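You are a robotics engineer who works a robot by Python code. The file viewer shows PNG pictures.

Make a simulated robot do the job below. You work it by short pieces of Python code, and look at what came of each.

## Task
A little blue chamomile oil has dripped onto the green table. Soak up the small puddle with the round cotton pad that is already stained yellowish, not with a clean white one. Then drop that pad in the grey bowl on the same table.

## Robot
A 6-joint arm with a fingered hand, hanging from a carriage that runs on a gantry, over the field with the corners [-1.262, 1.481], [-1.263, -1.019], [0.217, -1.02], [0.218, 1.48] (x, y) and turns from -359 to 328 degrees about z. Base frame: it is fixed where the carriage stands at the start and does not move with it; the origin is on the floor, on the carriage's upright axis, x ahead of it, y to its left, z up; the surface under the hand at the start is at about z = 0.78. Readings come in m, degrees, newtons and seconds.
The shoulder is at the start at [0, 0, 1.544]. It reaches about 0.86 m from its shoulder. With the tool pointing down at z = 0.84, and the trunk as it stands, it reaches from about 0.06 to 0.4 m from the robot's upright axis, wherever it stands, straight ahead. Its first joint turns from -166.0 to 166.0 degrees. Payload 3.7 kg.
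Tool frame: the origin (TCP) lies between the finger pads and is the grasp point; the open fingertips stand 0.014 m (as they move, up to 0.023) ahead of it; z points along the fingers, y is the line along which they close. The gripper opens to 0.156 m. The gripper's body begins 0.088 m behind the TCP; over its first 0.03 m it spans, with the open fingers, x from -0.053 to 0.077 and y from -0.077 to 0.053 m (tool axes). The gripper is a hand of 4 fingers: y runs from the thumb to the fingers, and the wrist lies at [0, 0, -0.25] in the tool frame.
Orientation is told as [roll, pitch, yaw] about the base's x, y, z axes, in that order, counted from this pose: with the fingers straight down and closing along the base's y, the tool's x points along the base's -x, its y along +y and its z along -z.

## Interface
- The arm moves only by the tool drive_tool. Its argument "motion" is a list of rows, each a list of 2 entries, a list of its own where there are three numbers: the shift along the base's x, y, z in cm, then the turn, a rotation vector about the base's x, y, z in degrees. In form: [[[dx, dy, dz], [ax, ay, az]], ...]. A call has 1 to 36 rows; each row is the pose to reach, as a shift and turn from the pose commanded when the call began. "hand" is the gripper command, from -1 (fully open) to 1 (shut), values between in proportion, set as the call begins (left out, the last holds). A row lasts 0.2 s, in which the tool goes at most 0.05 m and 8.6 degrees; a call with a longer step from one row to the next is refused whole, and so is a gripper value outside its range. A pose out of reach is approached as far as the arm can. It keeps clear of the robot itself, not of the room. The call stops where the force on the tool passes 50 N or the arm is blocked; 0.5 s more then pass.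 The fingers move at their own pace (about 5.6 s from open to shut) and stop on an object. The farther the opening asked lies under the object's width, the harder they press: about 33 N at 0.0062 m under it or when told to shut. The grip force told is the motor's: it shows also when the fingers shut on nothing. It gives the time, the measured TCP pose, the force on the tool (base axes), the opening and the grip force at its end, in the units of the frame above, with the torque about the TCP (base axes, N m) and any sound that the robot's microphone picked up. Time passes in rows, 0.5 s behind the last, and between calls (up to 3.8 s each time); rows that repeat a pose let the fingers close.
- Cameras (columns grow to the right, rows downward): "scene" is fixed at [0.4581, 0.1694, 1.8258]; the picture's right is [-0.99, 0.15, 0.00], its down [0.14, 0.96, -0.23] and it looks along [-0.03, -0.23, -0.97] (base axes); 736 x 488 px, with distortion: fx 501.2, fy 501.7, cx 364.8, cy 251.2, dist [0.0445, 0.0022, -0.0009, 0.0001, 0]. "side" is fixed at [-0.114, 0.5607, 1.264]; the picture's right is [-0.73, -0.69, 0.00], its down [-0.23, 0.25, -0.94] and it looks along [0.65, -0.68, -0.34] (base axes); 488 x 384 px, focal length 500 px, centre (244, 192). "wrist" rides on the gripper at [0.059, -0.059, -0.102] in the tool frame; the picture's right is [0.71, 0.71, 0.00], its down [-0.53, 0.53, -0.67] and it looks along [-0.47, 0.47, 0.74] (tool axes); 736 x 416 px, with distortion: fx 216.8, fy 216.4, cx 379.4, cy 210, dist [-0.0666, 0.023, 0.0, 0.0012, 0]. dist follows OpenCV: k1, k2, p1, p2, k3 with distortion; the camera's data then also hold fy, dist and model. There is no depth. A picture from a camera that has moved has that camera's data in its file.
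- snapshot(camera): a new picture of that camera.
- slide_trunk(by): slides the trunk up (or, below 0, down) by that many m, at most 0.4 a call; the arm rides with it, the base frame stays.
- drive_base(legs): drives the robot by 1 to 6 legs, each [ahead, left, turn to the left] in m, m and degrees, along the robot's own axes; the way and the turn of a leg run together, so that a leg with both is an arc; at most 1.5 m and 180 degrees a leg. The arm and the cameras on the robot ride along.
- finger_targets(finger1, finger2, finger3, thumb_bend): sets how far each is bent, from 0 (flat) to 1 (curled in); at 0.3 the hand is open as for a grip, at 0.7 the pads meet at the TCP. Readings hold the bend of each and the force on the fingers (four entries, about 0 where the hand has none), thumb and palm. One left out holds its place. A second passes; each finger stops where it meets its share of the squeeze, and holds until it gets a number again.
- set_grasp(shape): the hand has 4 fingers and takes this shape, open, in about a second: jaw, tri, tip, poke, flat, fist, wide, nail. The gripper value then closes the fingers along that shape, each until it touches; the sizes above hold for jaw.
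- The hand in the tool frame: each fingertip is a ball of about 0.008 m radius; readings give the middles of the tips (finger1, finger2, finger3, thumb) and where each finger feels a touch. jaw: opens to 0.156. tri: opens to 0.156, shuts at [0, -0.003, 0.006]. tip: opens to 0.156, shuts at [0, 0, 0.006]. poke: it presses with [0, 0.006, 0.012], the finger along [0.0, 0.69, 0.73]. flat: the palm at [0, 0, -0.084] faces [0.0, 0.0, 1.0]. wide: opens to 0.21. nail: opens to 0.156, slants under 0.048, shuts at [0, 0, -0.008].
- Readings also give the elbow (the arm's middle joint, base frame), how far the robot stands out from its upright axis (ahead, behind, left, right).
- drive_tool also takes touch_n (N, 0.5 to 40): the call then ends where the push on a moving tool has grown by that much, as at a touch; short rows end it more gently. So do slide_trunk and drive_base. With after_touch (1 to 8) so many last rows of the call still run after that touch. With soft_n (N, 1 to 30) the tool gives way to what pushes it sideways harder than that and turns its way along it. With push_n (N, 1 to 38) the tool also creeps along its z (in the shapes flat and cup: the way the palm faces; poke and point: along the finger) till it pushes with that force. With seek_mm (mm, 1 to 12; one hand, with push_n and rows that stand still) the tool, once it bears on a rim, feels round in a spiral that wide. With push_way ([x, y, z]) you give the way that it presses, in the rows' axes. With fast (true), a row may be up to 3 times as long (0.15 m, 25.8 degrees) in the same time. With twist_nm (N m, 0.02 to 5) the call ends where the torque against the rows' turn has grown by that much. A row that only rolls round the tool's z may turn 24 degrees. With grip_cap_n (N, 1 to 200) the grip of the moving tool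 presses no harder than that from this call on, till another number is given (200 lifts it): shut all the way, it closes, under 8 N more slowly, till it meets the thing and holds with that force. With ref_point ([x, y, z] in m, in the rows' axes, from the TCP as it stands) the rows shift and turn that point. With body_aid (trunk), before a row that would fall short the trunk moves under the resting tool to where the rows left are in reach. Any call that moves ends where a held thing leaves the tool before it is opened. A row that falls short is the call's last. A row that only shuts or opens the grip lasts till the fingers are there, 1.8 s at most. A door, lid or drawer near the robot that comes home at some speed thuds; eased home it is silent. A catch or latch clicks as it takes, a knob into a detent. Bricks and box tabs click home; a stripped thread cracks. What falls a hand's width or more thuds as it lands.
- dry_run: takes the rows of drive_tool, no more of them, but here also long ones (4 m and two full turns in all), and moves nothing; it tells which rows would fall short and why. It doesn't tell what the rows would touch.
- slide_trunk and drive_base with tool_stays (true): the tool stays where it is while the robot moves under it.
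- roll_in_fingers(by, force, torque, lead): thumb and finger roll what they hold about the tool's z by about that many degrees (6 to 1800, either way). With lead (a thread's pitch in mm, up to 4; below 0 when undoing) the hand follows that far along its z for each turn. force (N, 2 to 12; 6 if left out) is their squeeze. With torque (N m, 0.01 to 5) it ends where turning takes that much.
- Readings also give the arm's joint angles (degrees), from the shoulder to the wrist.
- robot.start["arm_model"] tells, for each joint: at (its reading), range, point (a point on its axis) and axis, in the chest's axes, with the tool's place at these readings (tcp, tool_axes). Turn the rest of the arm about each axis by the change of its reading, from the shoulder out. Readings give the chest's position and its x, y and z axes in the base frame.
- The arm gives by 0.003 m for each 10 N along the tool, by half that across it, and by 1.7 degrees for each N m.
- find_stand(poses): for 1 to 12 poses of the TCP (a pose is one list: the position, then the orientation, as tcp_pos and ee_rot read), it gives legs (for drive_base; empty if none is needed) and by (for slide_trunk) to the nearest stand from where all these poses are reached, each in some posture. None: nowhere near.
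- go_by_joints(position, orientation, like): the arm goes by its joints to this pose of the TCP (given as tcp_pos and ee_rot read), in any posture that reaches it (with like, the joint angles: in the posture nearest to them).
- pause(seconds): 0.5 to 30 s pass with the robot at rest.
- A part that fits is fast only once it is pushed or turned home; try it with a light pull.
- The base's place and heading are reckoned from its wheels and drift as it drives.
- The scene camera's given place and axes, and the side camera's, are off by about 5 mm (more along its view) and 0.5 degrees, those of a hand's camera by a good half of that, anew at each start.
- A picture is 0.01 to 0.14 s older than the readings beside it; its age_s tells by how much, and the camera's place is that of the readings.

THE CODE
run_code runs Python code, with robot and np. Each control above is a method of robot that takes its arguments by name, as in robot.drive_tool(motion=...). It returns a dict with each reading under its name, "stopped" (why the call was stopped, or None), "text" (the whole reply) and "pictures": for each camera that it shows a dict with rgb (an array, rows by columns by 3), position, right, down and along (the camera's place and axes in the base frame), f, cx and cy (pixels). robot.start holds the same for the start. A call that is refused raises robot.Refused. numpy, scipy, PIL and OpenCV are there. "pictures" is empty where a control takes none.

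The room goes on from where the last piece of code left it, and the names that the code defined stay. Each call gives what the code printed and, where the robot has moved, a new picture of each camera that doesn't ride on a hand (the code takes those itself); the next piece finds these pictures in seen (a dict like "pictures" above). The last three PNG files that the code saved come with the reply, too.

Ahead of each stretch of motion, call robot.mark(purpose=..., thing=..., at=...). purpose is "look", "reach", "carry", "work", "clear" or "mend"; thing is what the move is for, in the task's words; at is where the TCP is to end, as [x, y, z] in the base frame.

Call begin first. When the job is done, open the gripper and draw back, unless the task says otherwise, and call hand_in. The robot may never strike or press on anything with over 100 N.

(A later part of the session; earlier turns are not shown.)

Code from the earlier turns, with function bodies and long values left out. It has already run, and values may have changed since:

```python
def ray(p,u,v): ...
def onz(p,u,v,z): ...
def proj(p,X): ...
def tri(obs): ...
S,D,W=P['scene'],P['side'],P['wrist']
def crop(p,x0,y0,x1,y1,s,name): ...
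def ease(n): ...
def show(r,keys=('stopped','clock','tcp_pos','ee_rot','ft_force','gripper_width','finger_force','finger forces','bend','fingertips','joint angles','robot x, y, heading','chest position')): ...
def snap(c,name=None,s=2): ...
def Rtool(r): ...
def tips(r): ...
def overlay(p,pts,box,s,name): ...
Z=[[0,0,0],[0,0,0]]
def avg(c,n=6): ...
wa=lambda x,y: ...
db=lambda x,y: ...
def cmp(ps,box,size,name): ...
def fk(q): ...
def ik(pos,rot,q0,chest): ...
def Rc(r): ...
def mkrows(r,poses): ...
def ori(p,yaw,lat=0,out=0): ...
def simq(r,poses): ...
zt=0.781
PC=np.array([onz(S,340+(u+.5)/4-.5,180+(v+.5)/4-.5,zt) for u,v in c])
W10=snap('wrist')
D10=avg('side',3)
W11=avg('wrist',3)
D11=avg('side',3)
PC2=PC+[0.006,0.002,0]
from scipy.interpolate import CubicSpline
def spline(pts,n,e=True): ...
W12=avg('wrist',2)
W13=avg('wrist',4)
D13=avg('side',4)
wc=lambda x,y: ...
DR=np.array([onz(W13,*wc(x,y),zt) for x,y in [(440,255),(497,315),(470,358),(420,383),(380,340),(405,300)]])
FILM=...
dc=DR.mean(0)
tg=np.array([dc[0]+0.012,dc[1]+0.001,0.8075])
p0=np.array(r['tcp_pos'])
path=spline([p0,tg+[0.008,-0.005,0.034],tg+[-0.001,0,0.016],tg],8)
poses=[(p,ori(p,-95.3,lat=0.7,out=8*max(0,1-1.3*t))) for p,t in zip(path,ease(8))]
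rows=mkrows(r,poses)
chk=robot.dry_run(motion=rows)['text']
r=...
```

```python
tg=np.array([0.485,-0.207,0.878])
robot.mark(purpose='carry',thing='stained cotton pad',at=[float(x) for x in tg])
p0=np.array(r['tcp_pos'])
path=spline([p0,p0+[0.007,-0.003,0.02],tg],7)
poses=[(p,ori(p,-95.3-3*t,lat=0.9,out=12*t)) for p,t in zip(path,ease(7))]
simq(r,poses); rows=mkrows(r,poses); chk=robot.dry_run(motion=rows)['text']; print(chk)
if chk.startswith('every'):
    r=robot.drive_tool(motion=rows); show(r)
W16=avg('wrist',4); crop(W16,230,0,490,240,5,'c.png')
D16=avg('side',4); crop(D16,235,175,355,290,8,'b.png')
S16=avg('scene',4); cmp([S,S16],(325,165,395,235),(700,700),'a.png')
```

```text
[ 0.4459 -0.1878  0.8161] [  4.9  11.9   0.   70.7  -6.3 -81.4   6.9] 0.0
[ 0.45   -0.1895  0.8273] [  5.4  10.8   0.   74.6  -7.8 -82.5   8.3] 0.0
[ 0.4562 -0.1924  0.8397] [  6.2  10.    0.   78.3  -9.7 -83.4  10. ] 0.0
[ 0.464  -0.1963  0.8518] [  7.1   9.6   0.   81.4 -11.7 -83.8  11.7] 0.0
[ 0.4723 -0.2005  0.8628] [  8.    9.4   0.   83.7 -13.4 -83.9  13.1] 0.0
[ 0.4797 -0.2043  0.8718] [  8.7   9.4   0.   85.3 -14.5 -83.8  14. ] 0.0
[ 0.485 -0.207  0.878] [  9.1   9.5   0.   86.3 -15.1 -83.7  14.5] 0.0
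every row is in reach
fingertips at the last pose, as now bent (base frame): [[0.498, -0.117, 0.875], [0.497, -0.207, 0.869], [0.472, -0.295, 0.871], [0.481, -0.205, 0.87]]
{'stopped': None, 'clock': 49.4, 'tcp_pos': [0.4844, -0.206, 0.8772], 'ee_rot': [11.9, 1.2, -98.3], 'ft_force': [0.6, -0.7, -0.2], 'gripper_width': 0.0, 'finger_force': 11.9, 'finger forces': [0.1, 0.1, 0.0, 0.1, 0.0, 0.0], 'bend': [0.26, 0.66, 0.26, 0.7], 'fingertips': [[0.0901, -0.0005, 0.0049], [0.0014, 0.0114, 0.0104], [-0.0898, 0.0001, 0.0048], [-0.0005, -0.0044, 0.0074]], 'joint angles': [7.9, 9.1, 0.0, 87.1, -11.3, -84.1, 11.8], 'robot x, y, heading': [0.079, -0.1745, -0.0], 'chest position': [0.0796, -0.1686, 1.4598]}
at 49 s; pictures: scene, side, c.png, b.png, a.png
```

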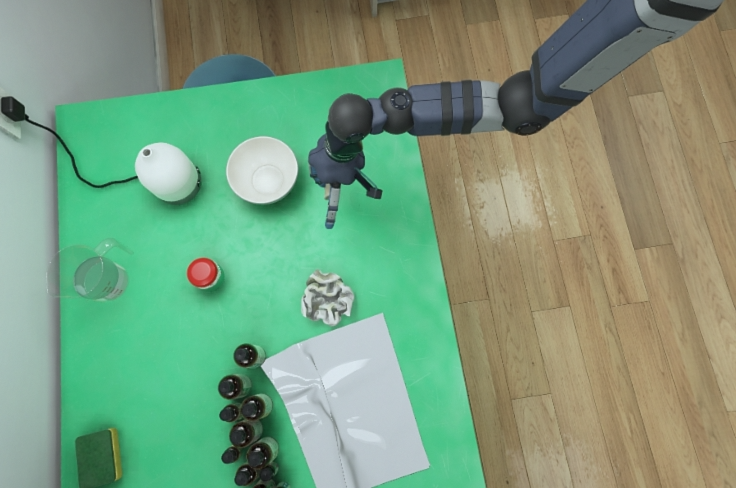

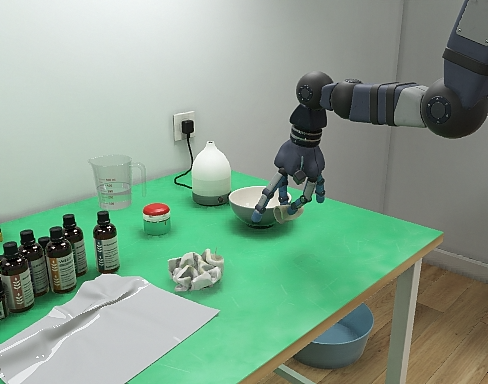

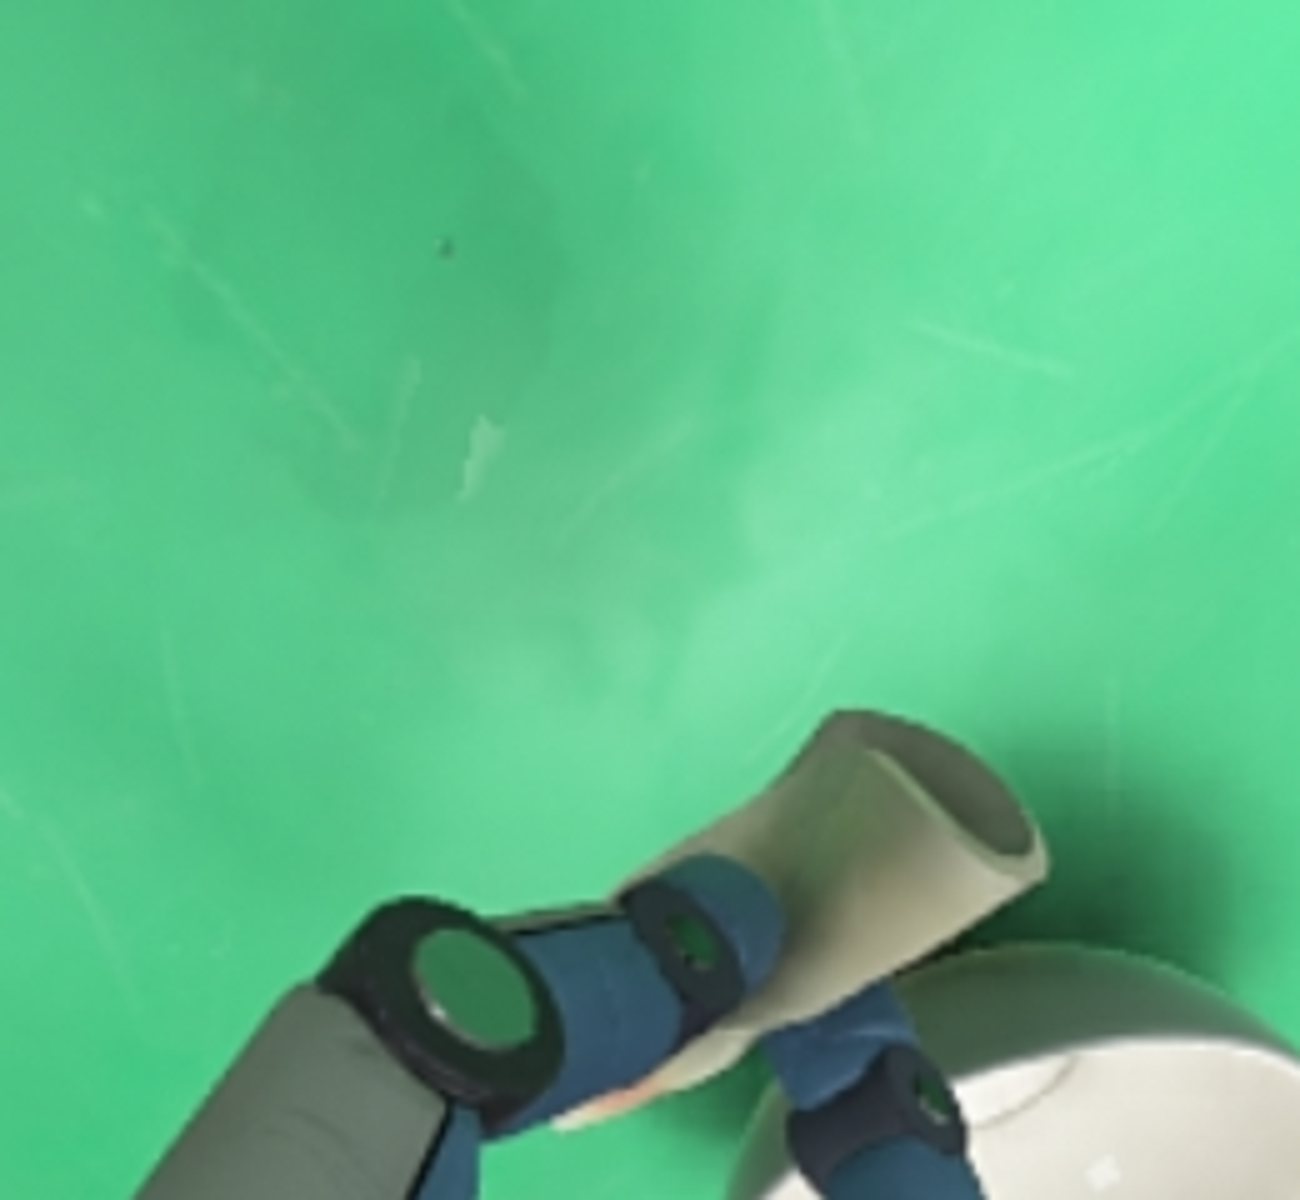

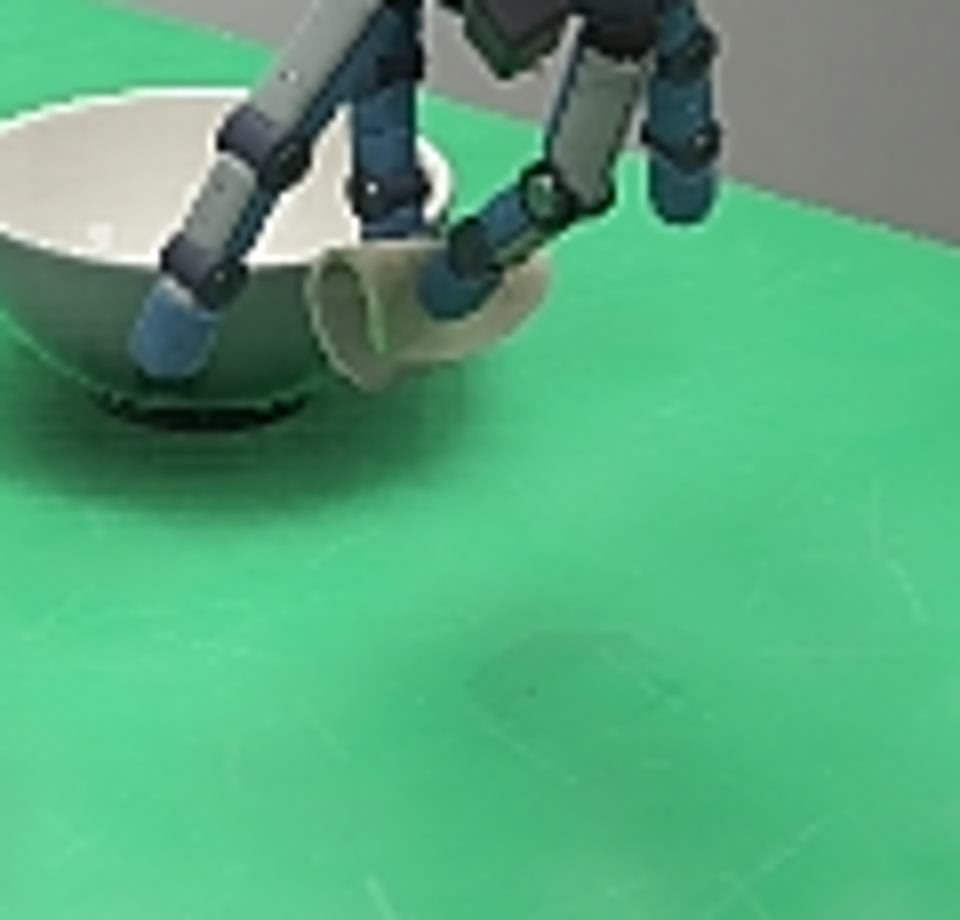

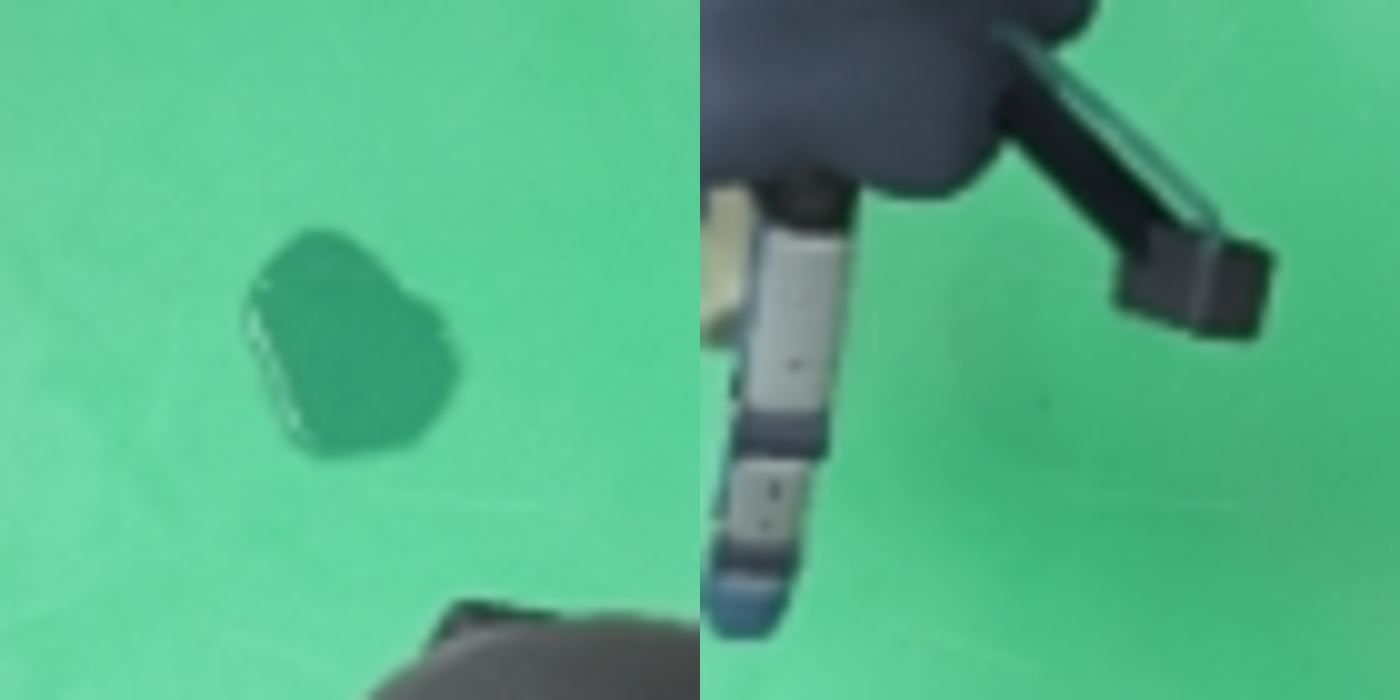

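```python
tg=np.array([0.615,-0.256,0.874])
robot.mark(purpose='carry',thing='stained cotton pad to the grey bowl',at=[float(x) for x in tg])
p0=np.array(r['tcp_pos'])
path=spline([p0,[.52,-.221,.898],[.572,-.241,.901],tg],8)
poses=[(p,ori(p,-98.3-2*t,lat=0.8,out=12+6*min(1,2.5*t))) for p,t in zip(path,ease(8))]
simq(r,poses); rows=mkrows(r,poses); chk=robot.dry_run(motion=rows)['text']; print(chk)
if chk.startswith('every'):
    r=robot.drive_tool(motion=rows); show(r)
th=np.linspace(0,2*np.pi,24,endpoint=False)
RIM=np.c_[.614+.075*np.cos(th),-.256+.075*np.sin(th),np.full(24,.849)]
W17=avg('wrist',2); overlay(W17,RIM,(200,30,560,330),4,'c.png')
D17=avg('side',3); crop(D17,200,120,330,240,8,'b.png')
S17=avg('scene',3); crop(S17,200,90,350,230,7,'a.png')
```

```text
[ 0.4944 -0.2103  0.884 ] [  8.9  10.1   0.   86.5 -12.8 -83.3  12.6] 0.0
[ 0.509  -0.2165  0.8929] [  9.2  11.4   0.   86.2 -11.5 -82.5  11.3] 0.0
[ 0.528  -0.2242  0.9007] [  9.3  13.3   0.   84.8  -8.8 -80.8   8.8] 0.0
[ 0.5503 -0.2329  0.904 ] [  9.5  16.8   0.   80.1  -6.6 -78.8   6.7] 0.0
[ 0.5722 -0.2411  0.9009] [  9.6  21.    0.   72.9  -4.7 -75.9   4.9] 0.0
[ 0.5906 -0.2476  0.8922] [  9.8  25.1   0.   64.4  -3.3 -71.5   3.6] 0.0
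[ 0.6051 -0.2526  0.8819] [  9.9  29.    0.   55.6  -2.5 -66.6   2.8] 0.0
[ 0.615 -0.256  0.874] [ 10.   32.2   0.   48.   -2.1 -62.3   2.4] 0.0
every row is in reach
fingertips at the last pose, as now bent (base frame): [[0.632, -0.168, 0.872], [0.628, -0.257, 0.867], [0.6, -0.345, 0.868], [0.613, -0.256, 0.867]]
{'stopped': None, 'clock': 51.5, 'tcp_pos': [0.613, -0.2564, 0.8753], 'ee_rot': [18.0, 1.3, -100.0], 'ft_force': [-0.5, 0.4, 0.4], 'gripper_width': 0.0, 'finger_force': 11.7, 'finger forces': [0.0, 0.0, 0.0, 0.0, 0.0, 0.1], 'bend': [0.26, 0.66, 0.26, 0.7], 'fingertips': [[0.0901, -0.0005, 0.0049], [0.0014, 0.0114, 0.0104], [-0.0898, 0.0001, 0.0048], [-0.0005, -0.0044, 0.0074]], 'joint angles': [10.2, 31.4, 0.0, 50.0, -2.9, -63.5, 2.8], 'robot x, y, heading': [0.0789, -0.1745, -0.0], 'chest position': [0.0793, -0.1686, 1.4598]}
at 52 s; pictures: scene, side, c.png, b.png, a.png
```

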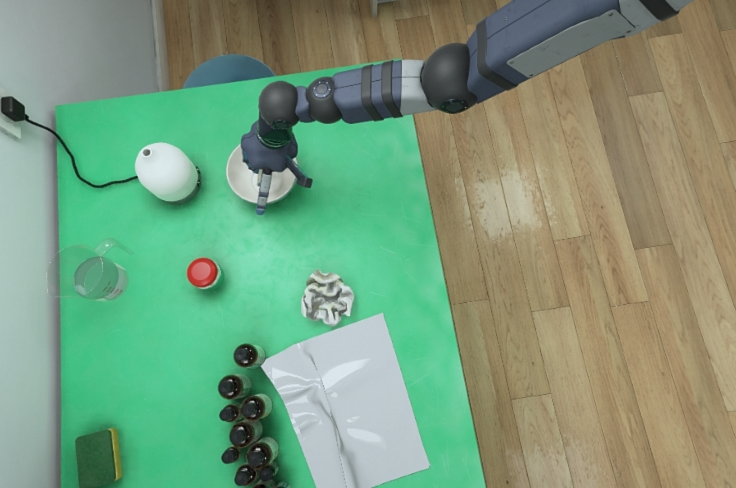

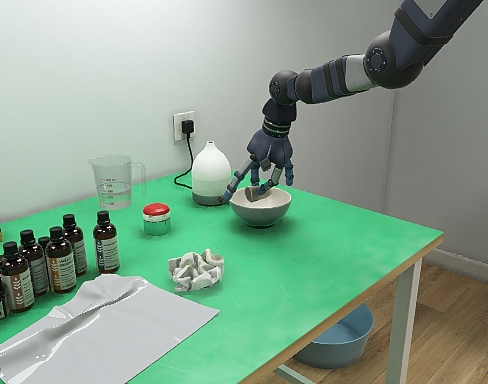

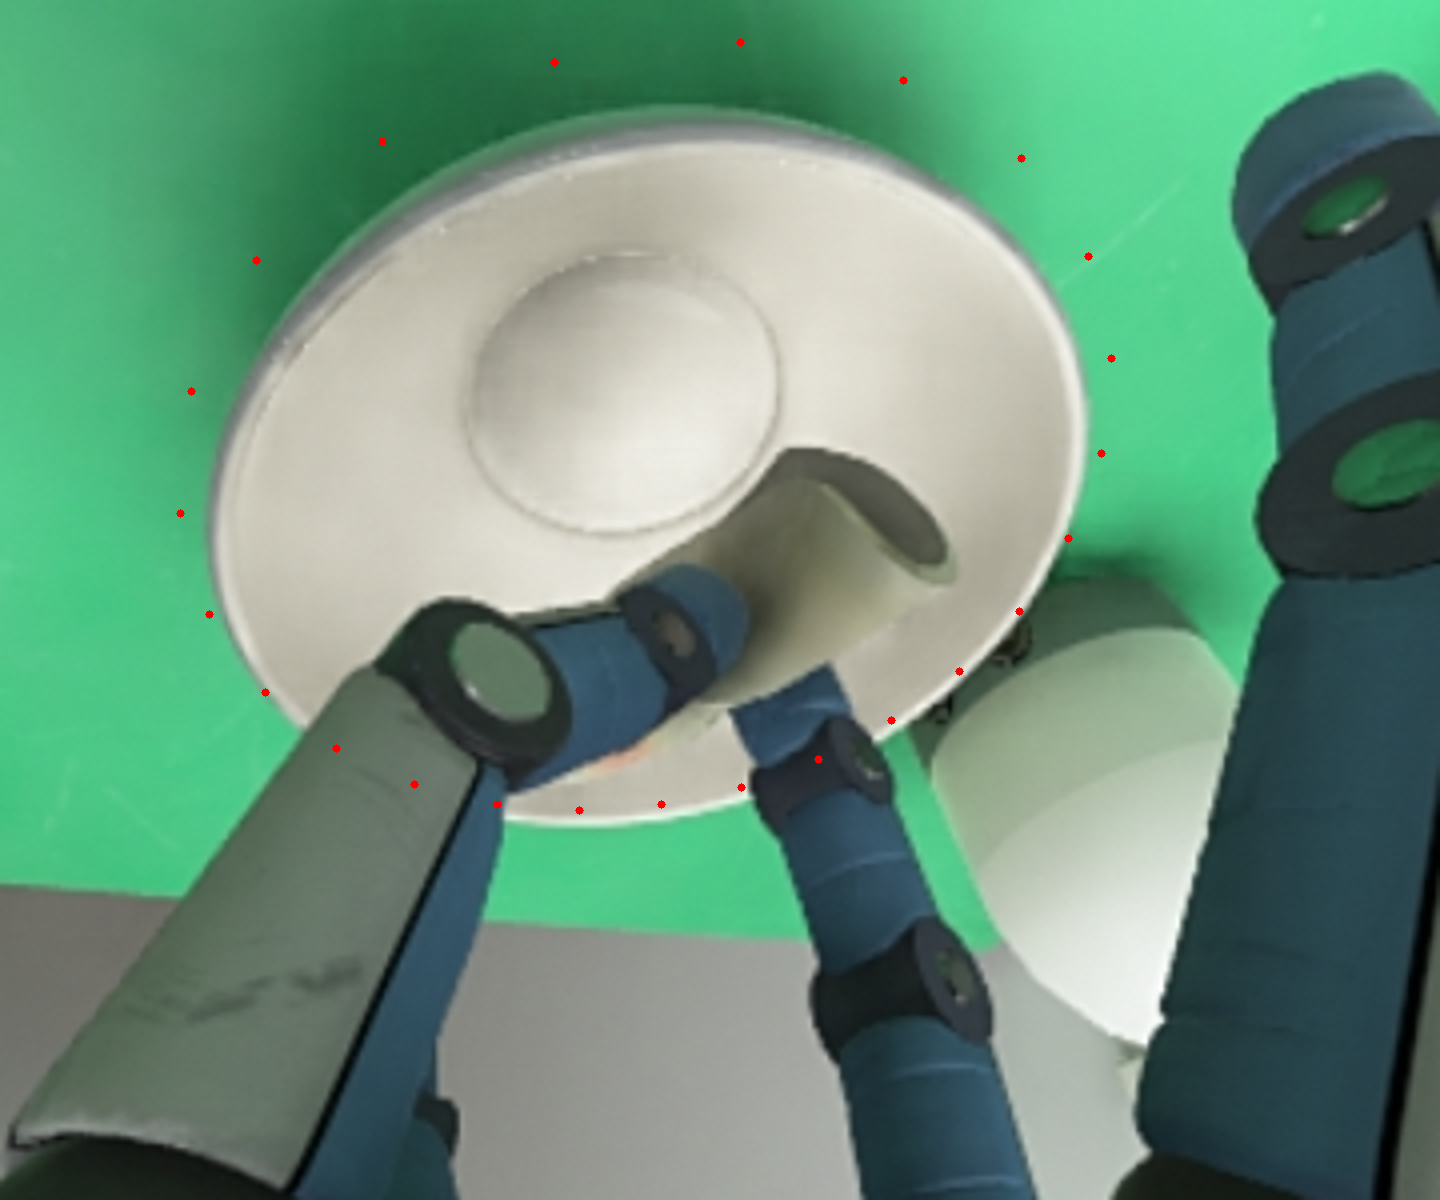

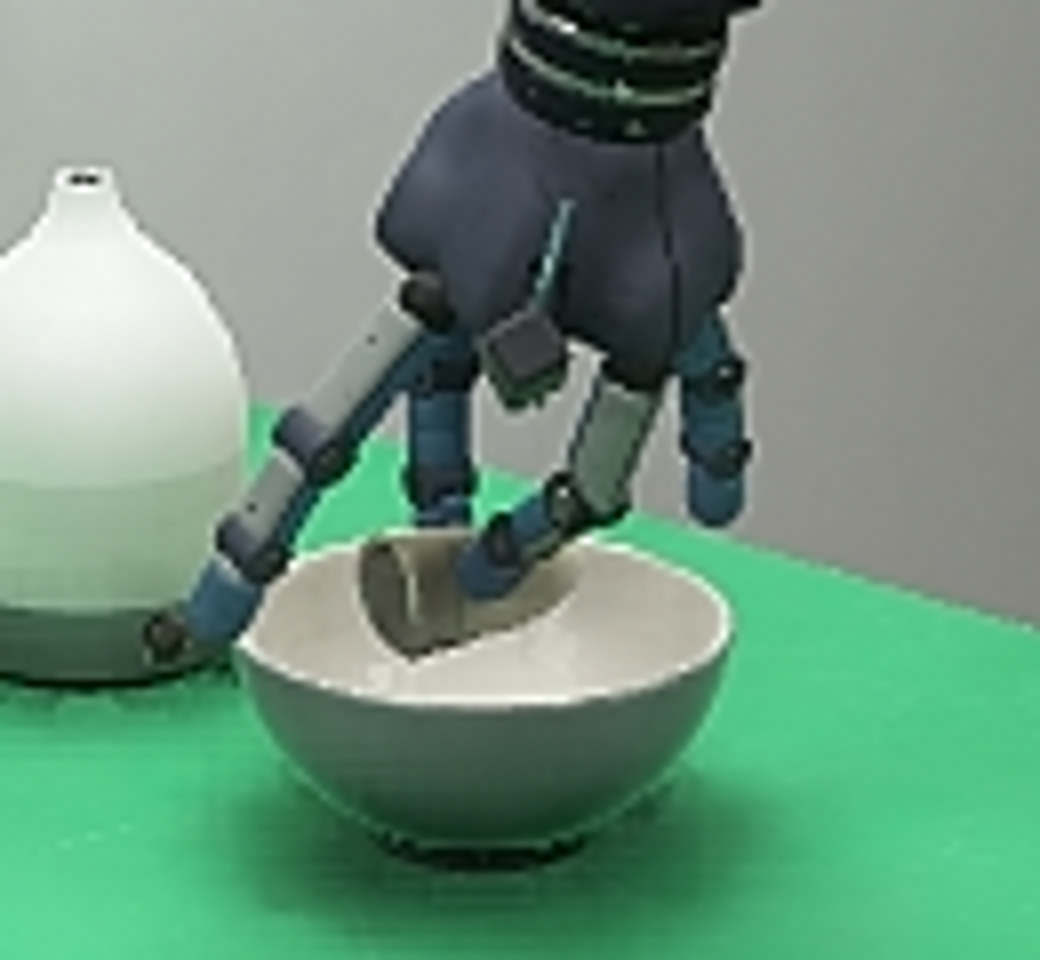

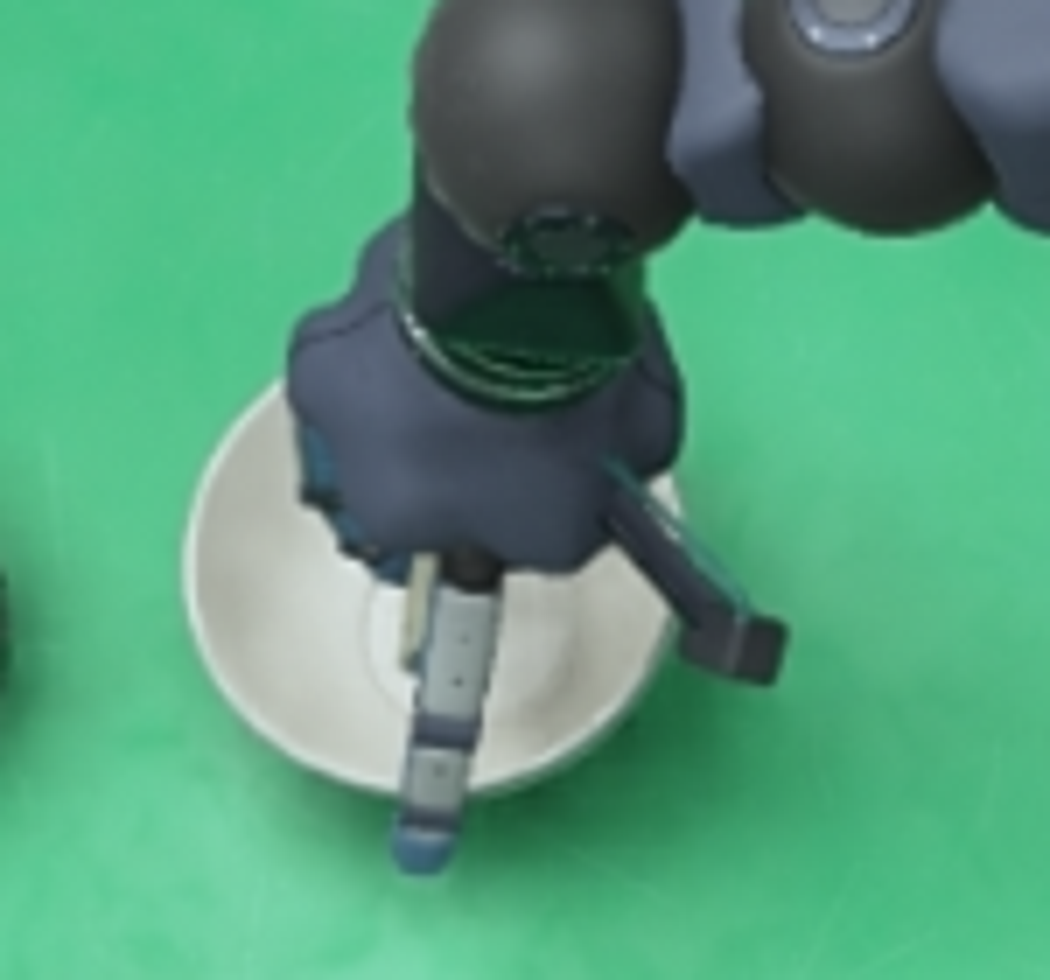

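```python
robot.mark(purpose='clear',thing='stained cotton pad in the grey bowl',at=r['tcp_pos'])
r=robot.drive_tool(motion=[Z],hand=0.35); show(r); print(r['text'].split('\n')[-2:])
W18=avg('wrist',2); crop(W18,200,30,560,330,4,'c.png')
D18=avg('side',3); crop(D18,200,120,330,240,8,'b.png')
S18=avg('scene',3); cmp([S,S18],(210,255,460,488),(750,699),'a.png')
for a,b in [((383.5,305),(383,313.5)),((442.5,451.5),(428.5,467)),((258,367),(261,365.5))]:
    print(onz(S18,*b,zt)-onz(S,*a,zt))
```

```text
{'stopped': None, 'clock': 52.7, 'tcp_pos': [0.6131, -0.2564, 0.8755], 'ee_rot': [18.0, 1.3, -100.0], 'ft_force': [0.5, 0.4, 0.2], 'gripper_width': 0.051, 'finger_force': 0.0, 'finger forces': [0.0, 0.0, 0.0, 0.0, 0.0, 0.0], 'bend': [0.04, 0.57, 0.05, 0.57], 'fingertips': [[0.1131, 0.0002, -0.0121], [0.0002, 0.0335, 0.0062], [-0.1141, 0.0005, -0.0104], [0.0, -0.0334, 0.0059]], 'joint angles': [10.2, 31.3, 0.0, 50.2, -2.9, -63.5, 2.8], 'robot x, y, heading': [0.079, -0.1745, -0.0], 'chest position': [0.0795, -0.1687, 1.4598]}
['chest position: [0.0795, -0.1687, 1.4598]', 'chest axes: [[1.0, 0.0, 0.0], [0.0, 1.0, 0.0], [0.0, 0.0, 1.0]]']
[0.0038 0.0173 0.    ]
[0.0319 0.0234 0.    ]
[-0.0063 -0.002   0.    ]
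at 53 s; pictures: scene, side, c.png, b.png, a.png
```

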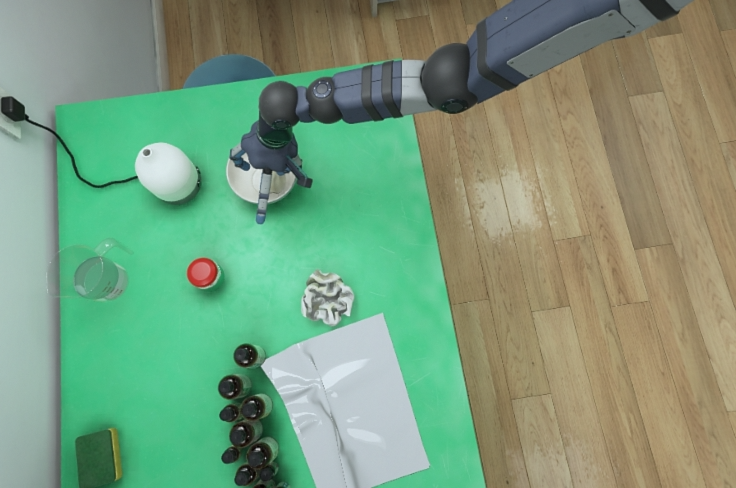

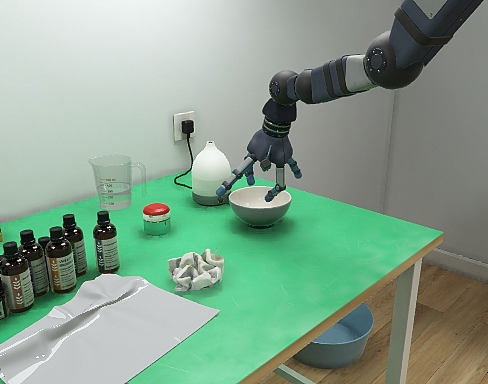

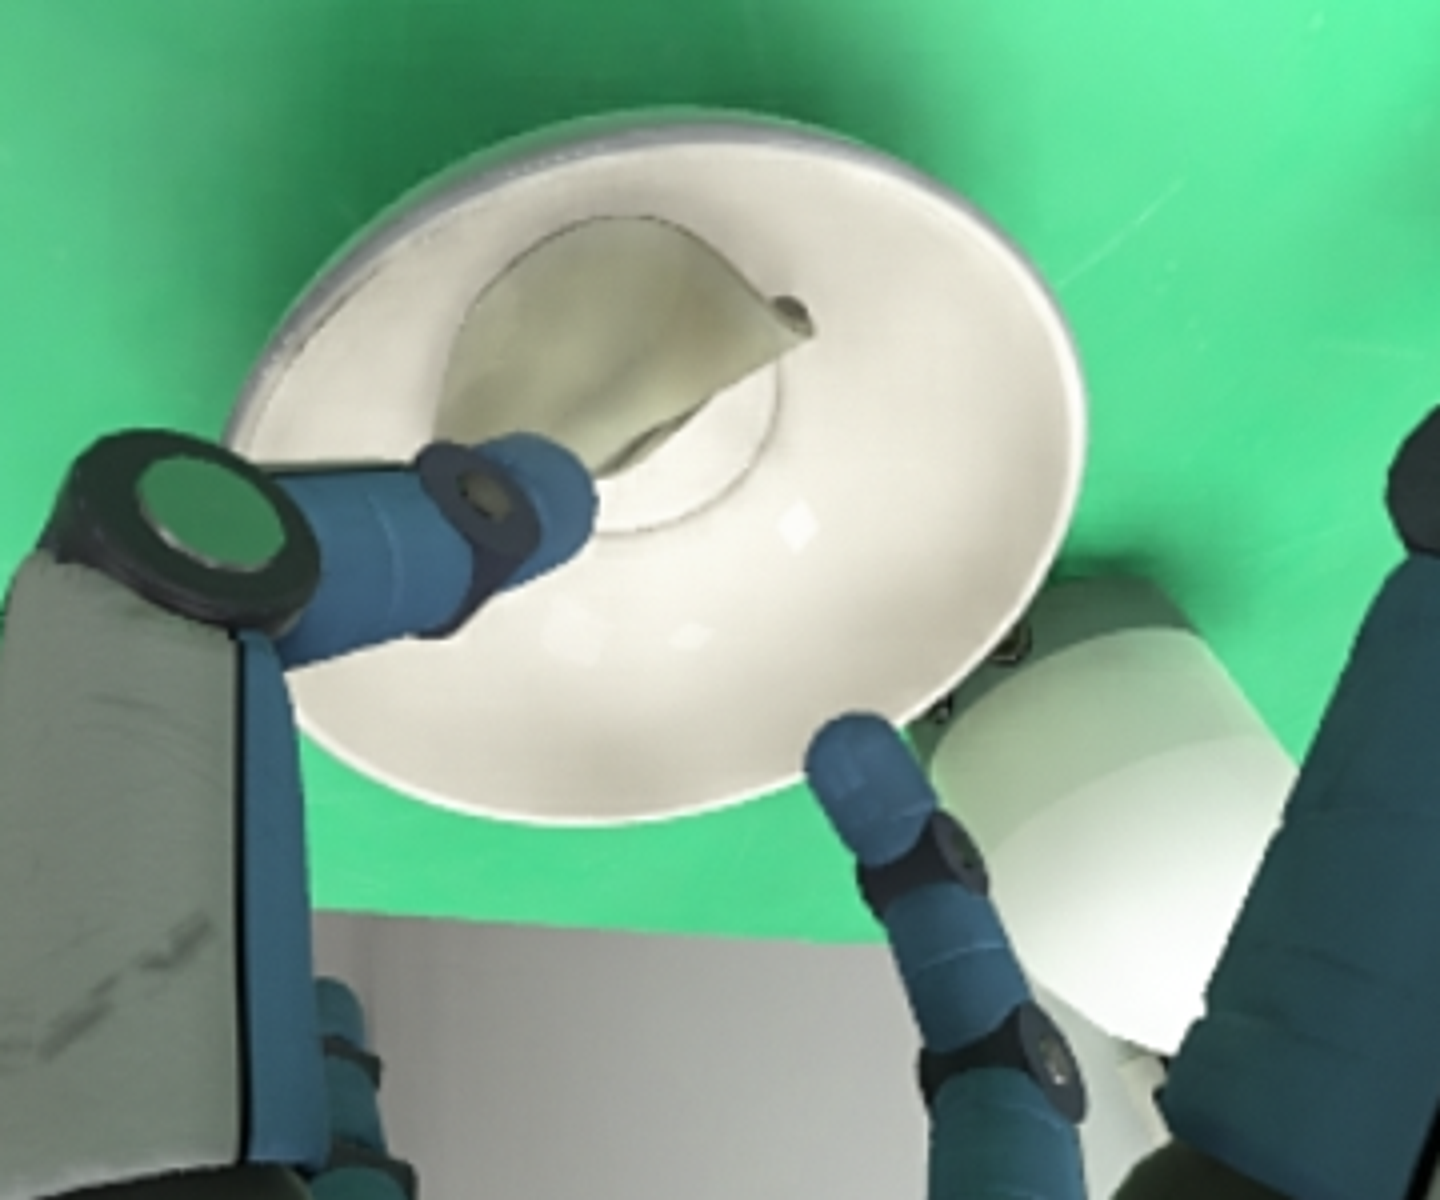

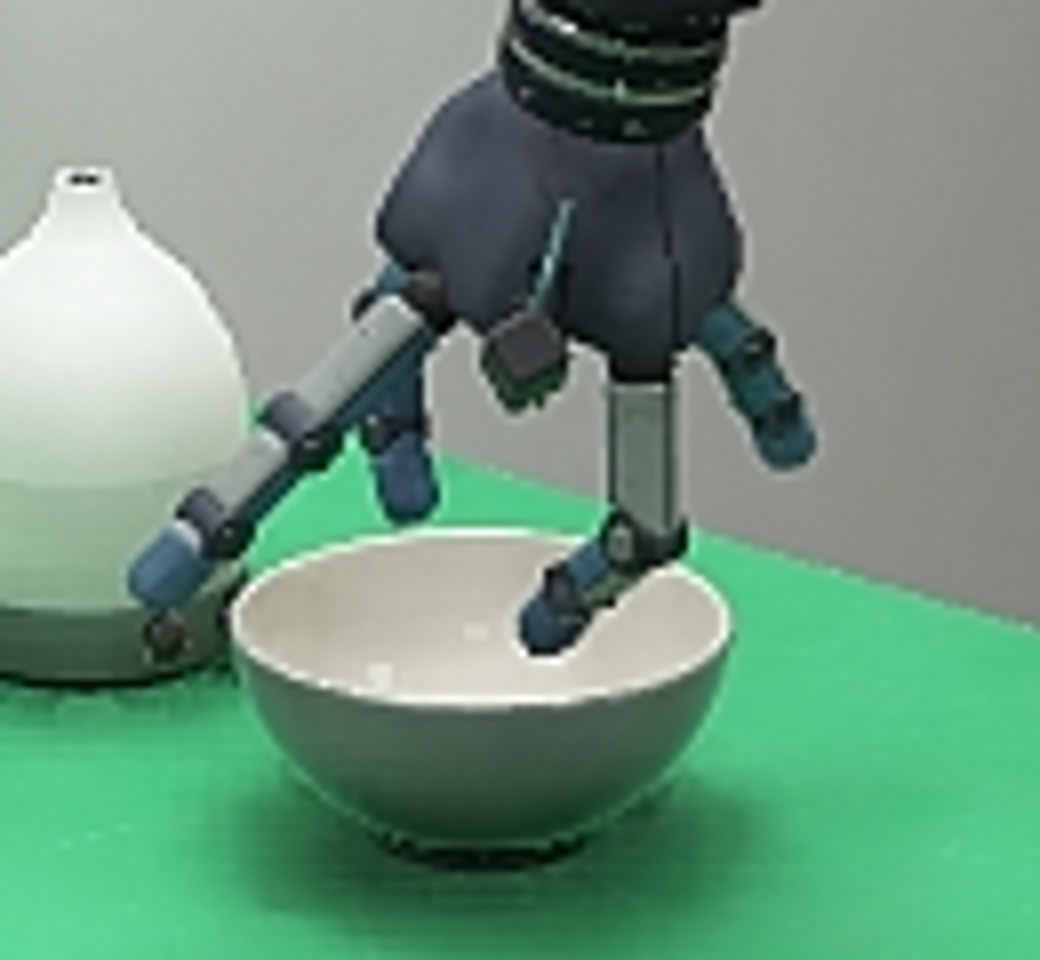

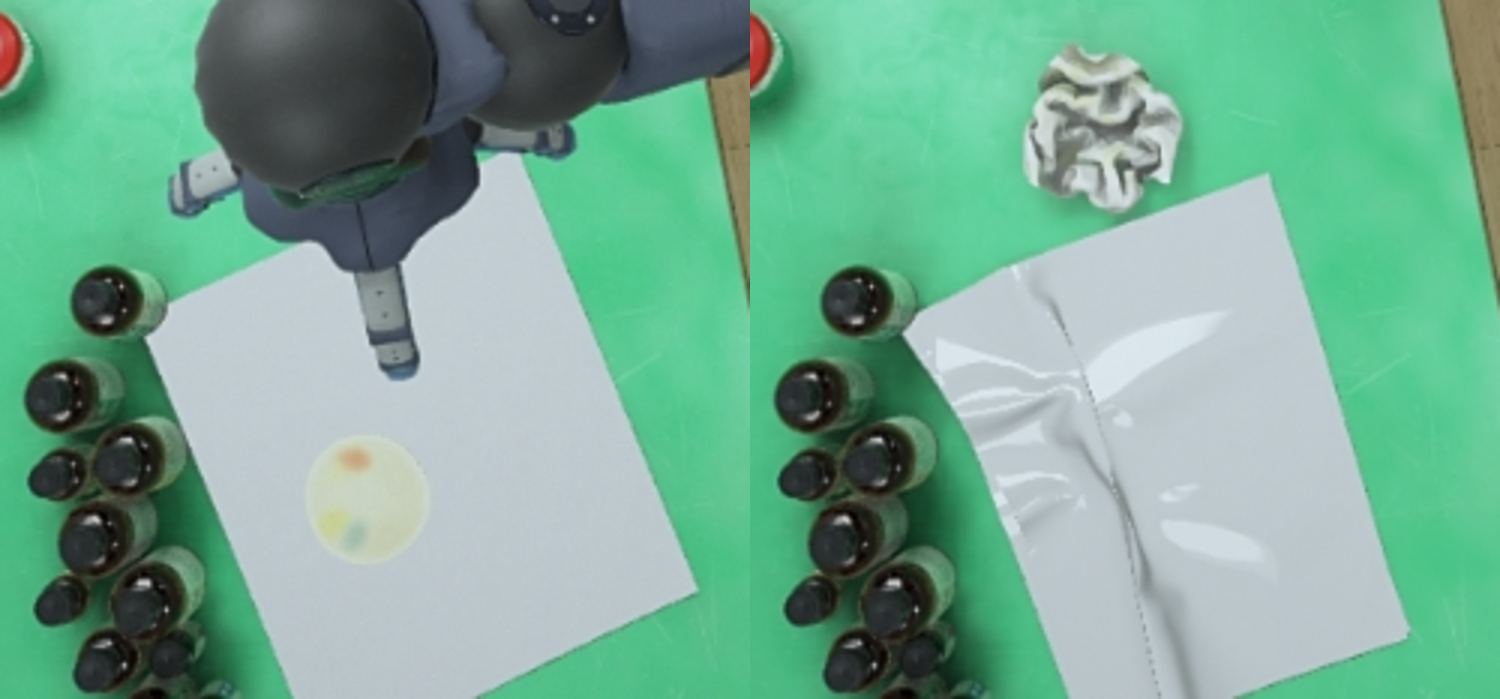

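```python
tg=np.array([0.555,-0.246,0.985])
robot.mark(purpose='clear',thing='grey bowl',at=[float(x) for x in tg])
p0=np.array(r['tcp_pos'])
path=spline([p0,p0+[-0.006,0.001,0.045],tg],6)
poses=[(p,ori(p,-100.2,lat=1.2,out=18+8*t)) for p,t in zip(path,ease(6))]
simq(r,poses); rows=mkrows(r,poses); chk=robot.dry_run(motion=rows)['text']; print(chk)
if chk.startswith('every'):
    r=robot.drive_tool(motion=rows,hand=-1); print(r['text'])
W19=snap('wrist')
S19=avg('scene',4); cmp([S,S19],(210,110,400,250),(760,560),'a.png')
D19=avg('side',4); cmp([D,D19],(140,130,360,310),(770,630),'b.png')
```

```text
[ 0.6122 -0.2563  0.8914] [ 10.6  29.5   0.   56.5  -3.9 -67.    3.7] 0.0
[ 0.609  -0.2557  0.9138] [ 10.8  26.8   0.   65.5  -5.3 -71.9   4.9] 0.0
[ 0.5994 -0.254   0.937 ] [ 11.4  23.4   0.   75.6  -8.2 -76.9   7.5] 0.0
[ 0.5836 -0.2512  0.9576] [ 12.9  19.9   0.   85.1 -16.6 -81.1  14.5] 0.0
[ 0.5671 -0.2482  0.9741] [ 17.4  18.9   0.   91.  -43.3 -83.4  37.2] 0.0
[ 0.555 -0.246  0.985] [ 20.8  21.5   0.   92.1 -73.3 -83.6  64.2] 0.0
every row is in reach
fingertips at the last pose, as now bent (base frame): [[0.572, -0.133, 0.997], [0.588, -0.252, 0.993], [0.531, -0.357, 0.991], [0.529, -0.24, 0.964]]
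clock: 54.6
tcp_pos: [0.5559, -0.2471, 0.9831]
ee_rot: [26.0, 1.8, -100.4]
ft_force: [-0.1, -0.2, 0.4]
ft_torque: [0.01, -0.03, -0.02]
gripper_width: 0.154
finger_force: 0.1
shape: tip
bend: [0.02, 0.3, 0.05, 0.31]
finger forces: [0.0, 0.0, 0.0, 0.1, 0.0, 0.0]
fingertips: [[0.1145, -0.0004, -0.0111], [0.0001, 0.0866, 0.0057], [-0.1141, 0.0005, -0.0104], [-0.0003, -0.0863, 0.0059]]
joint angles: [20.6, 20.8, 0.0, 92.4, -69.8, -83.5, 61.3]
elbow: [0.2208, -0.2196, 1.1554]
joints allow a turn about the tool's z of: [110.0, -230.0]
trunk travel left (down, up): [-0.526, 0.153]
robot x, y, heading: [0.0789, -0.1745, -0.0]
stands out: [0.568, 0.094, 0.094, 0.201]
chest position: [0.0794, -0.1686, 1.4599]
chest axes: [[1.0, 0.0, 0.0], [0.0, 1.0, 0.0], [0.0, 0.0, 1.0]]
at 55 s; pictures: scene, side, wrist.png, a.png, b.png
```

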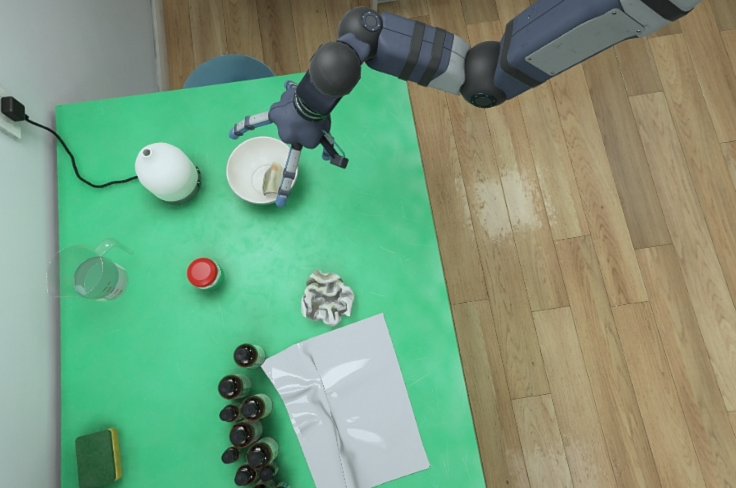

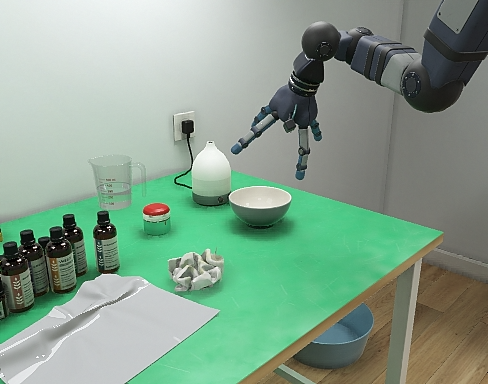

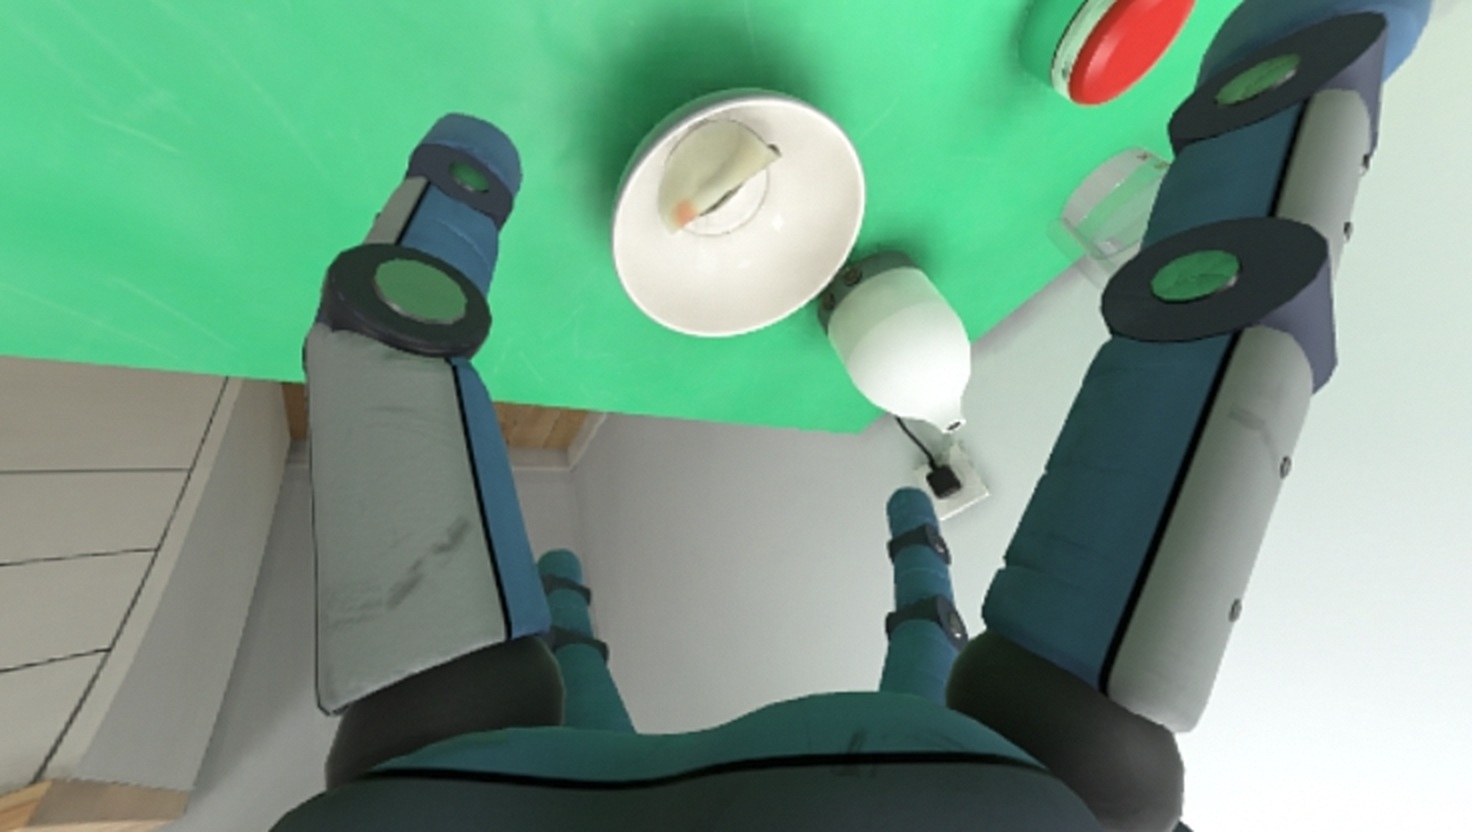

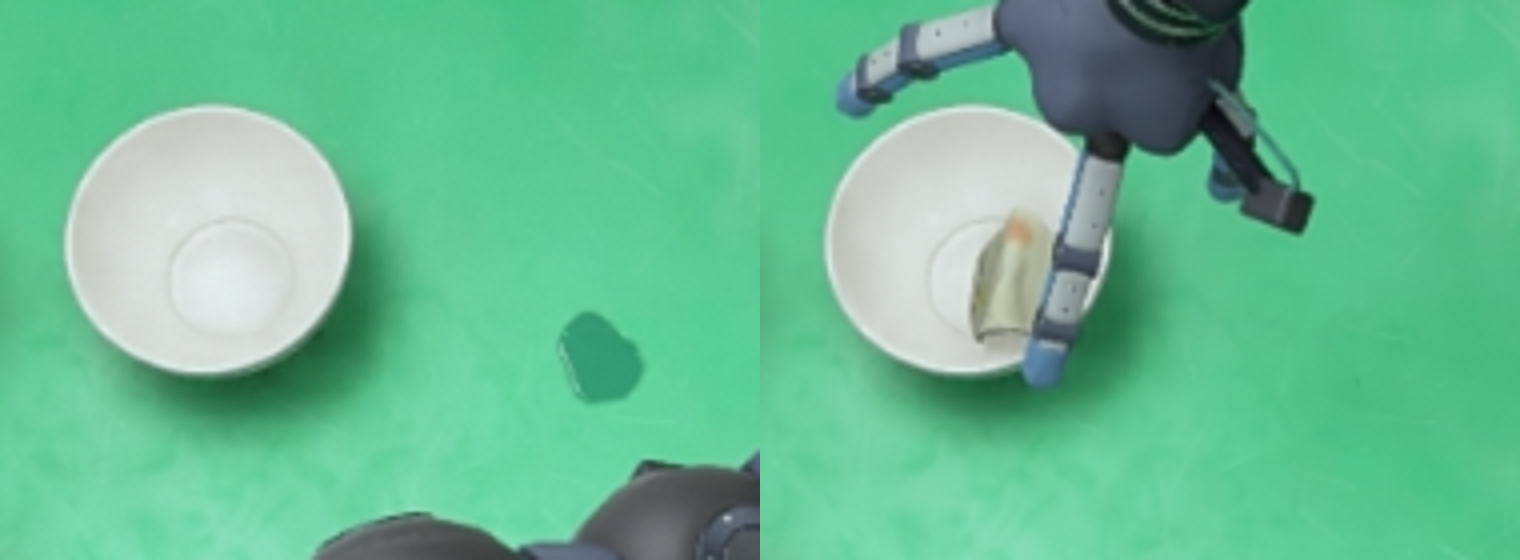

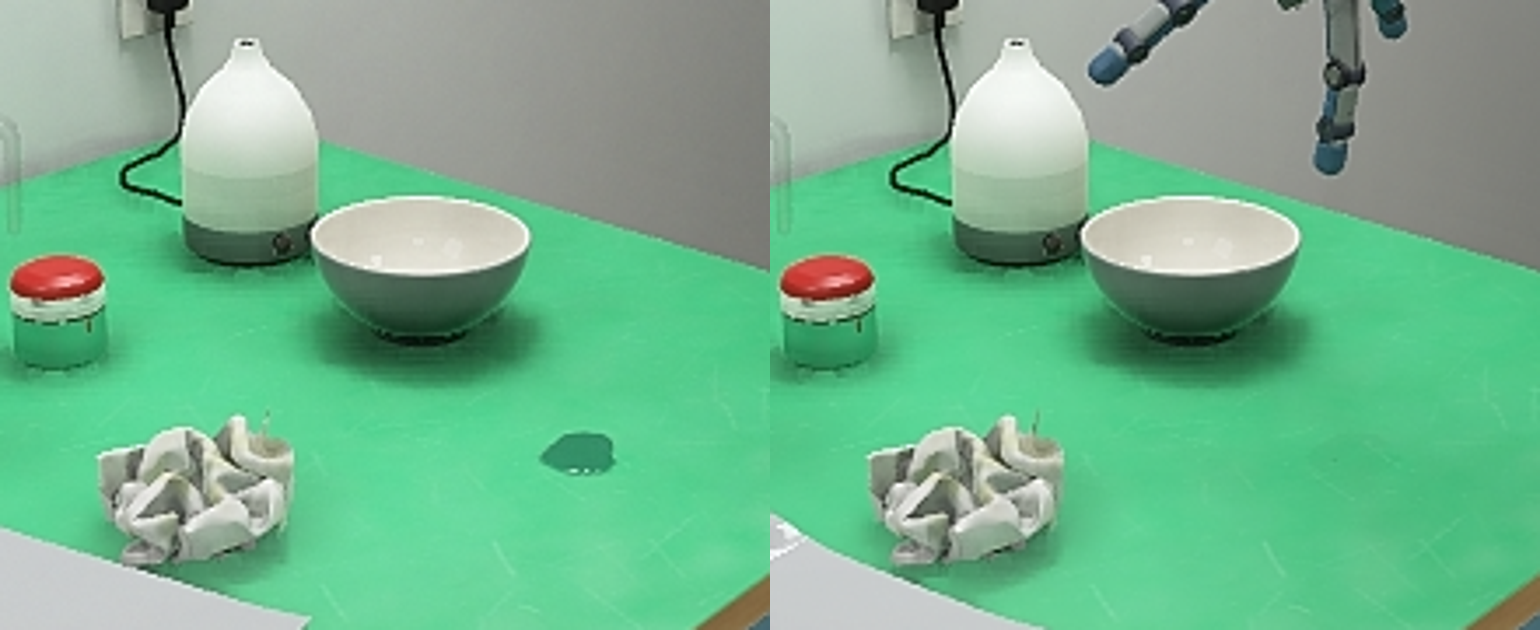

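Request:
hand_in()

```text
Handed in.
```

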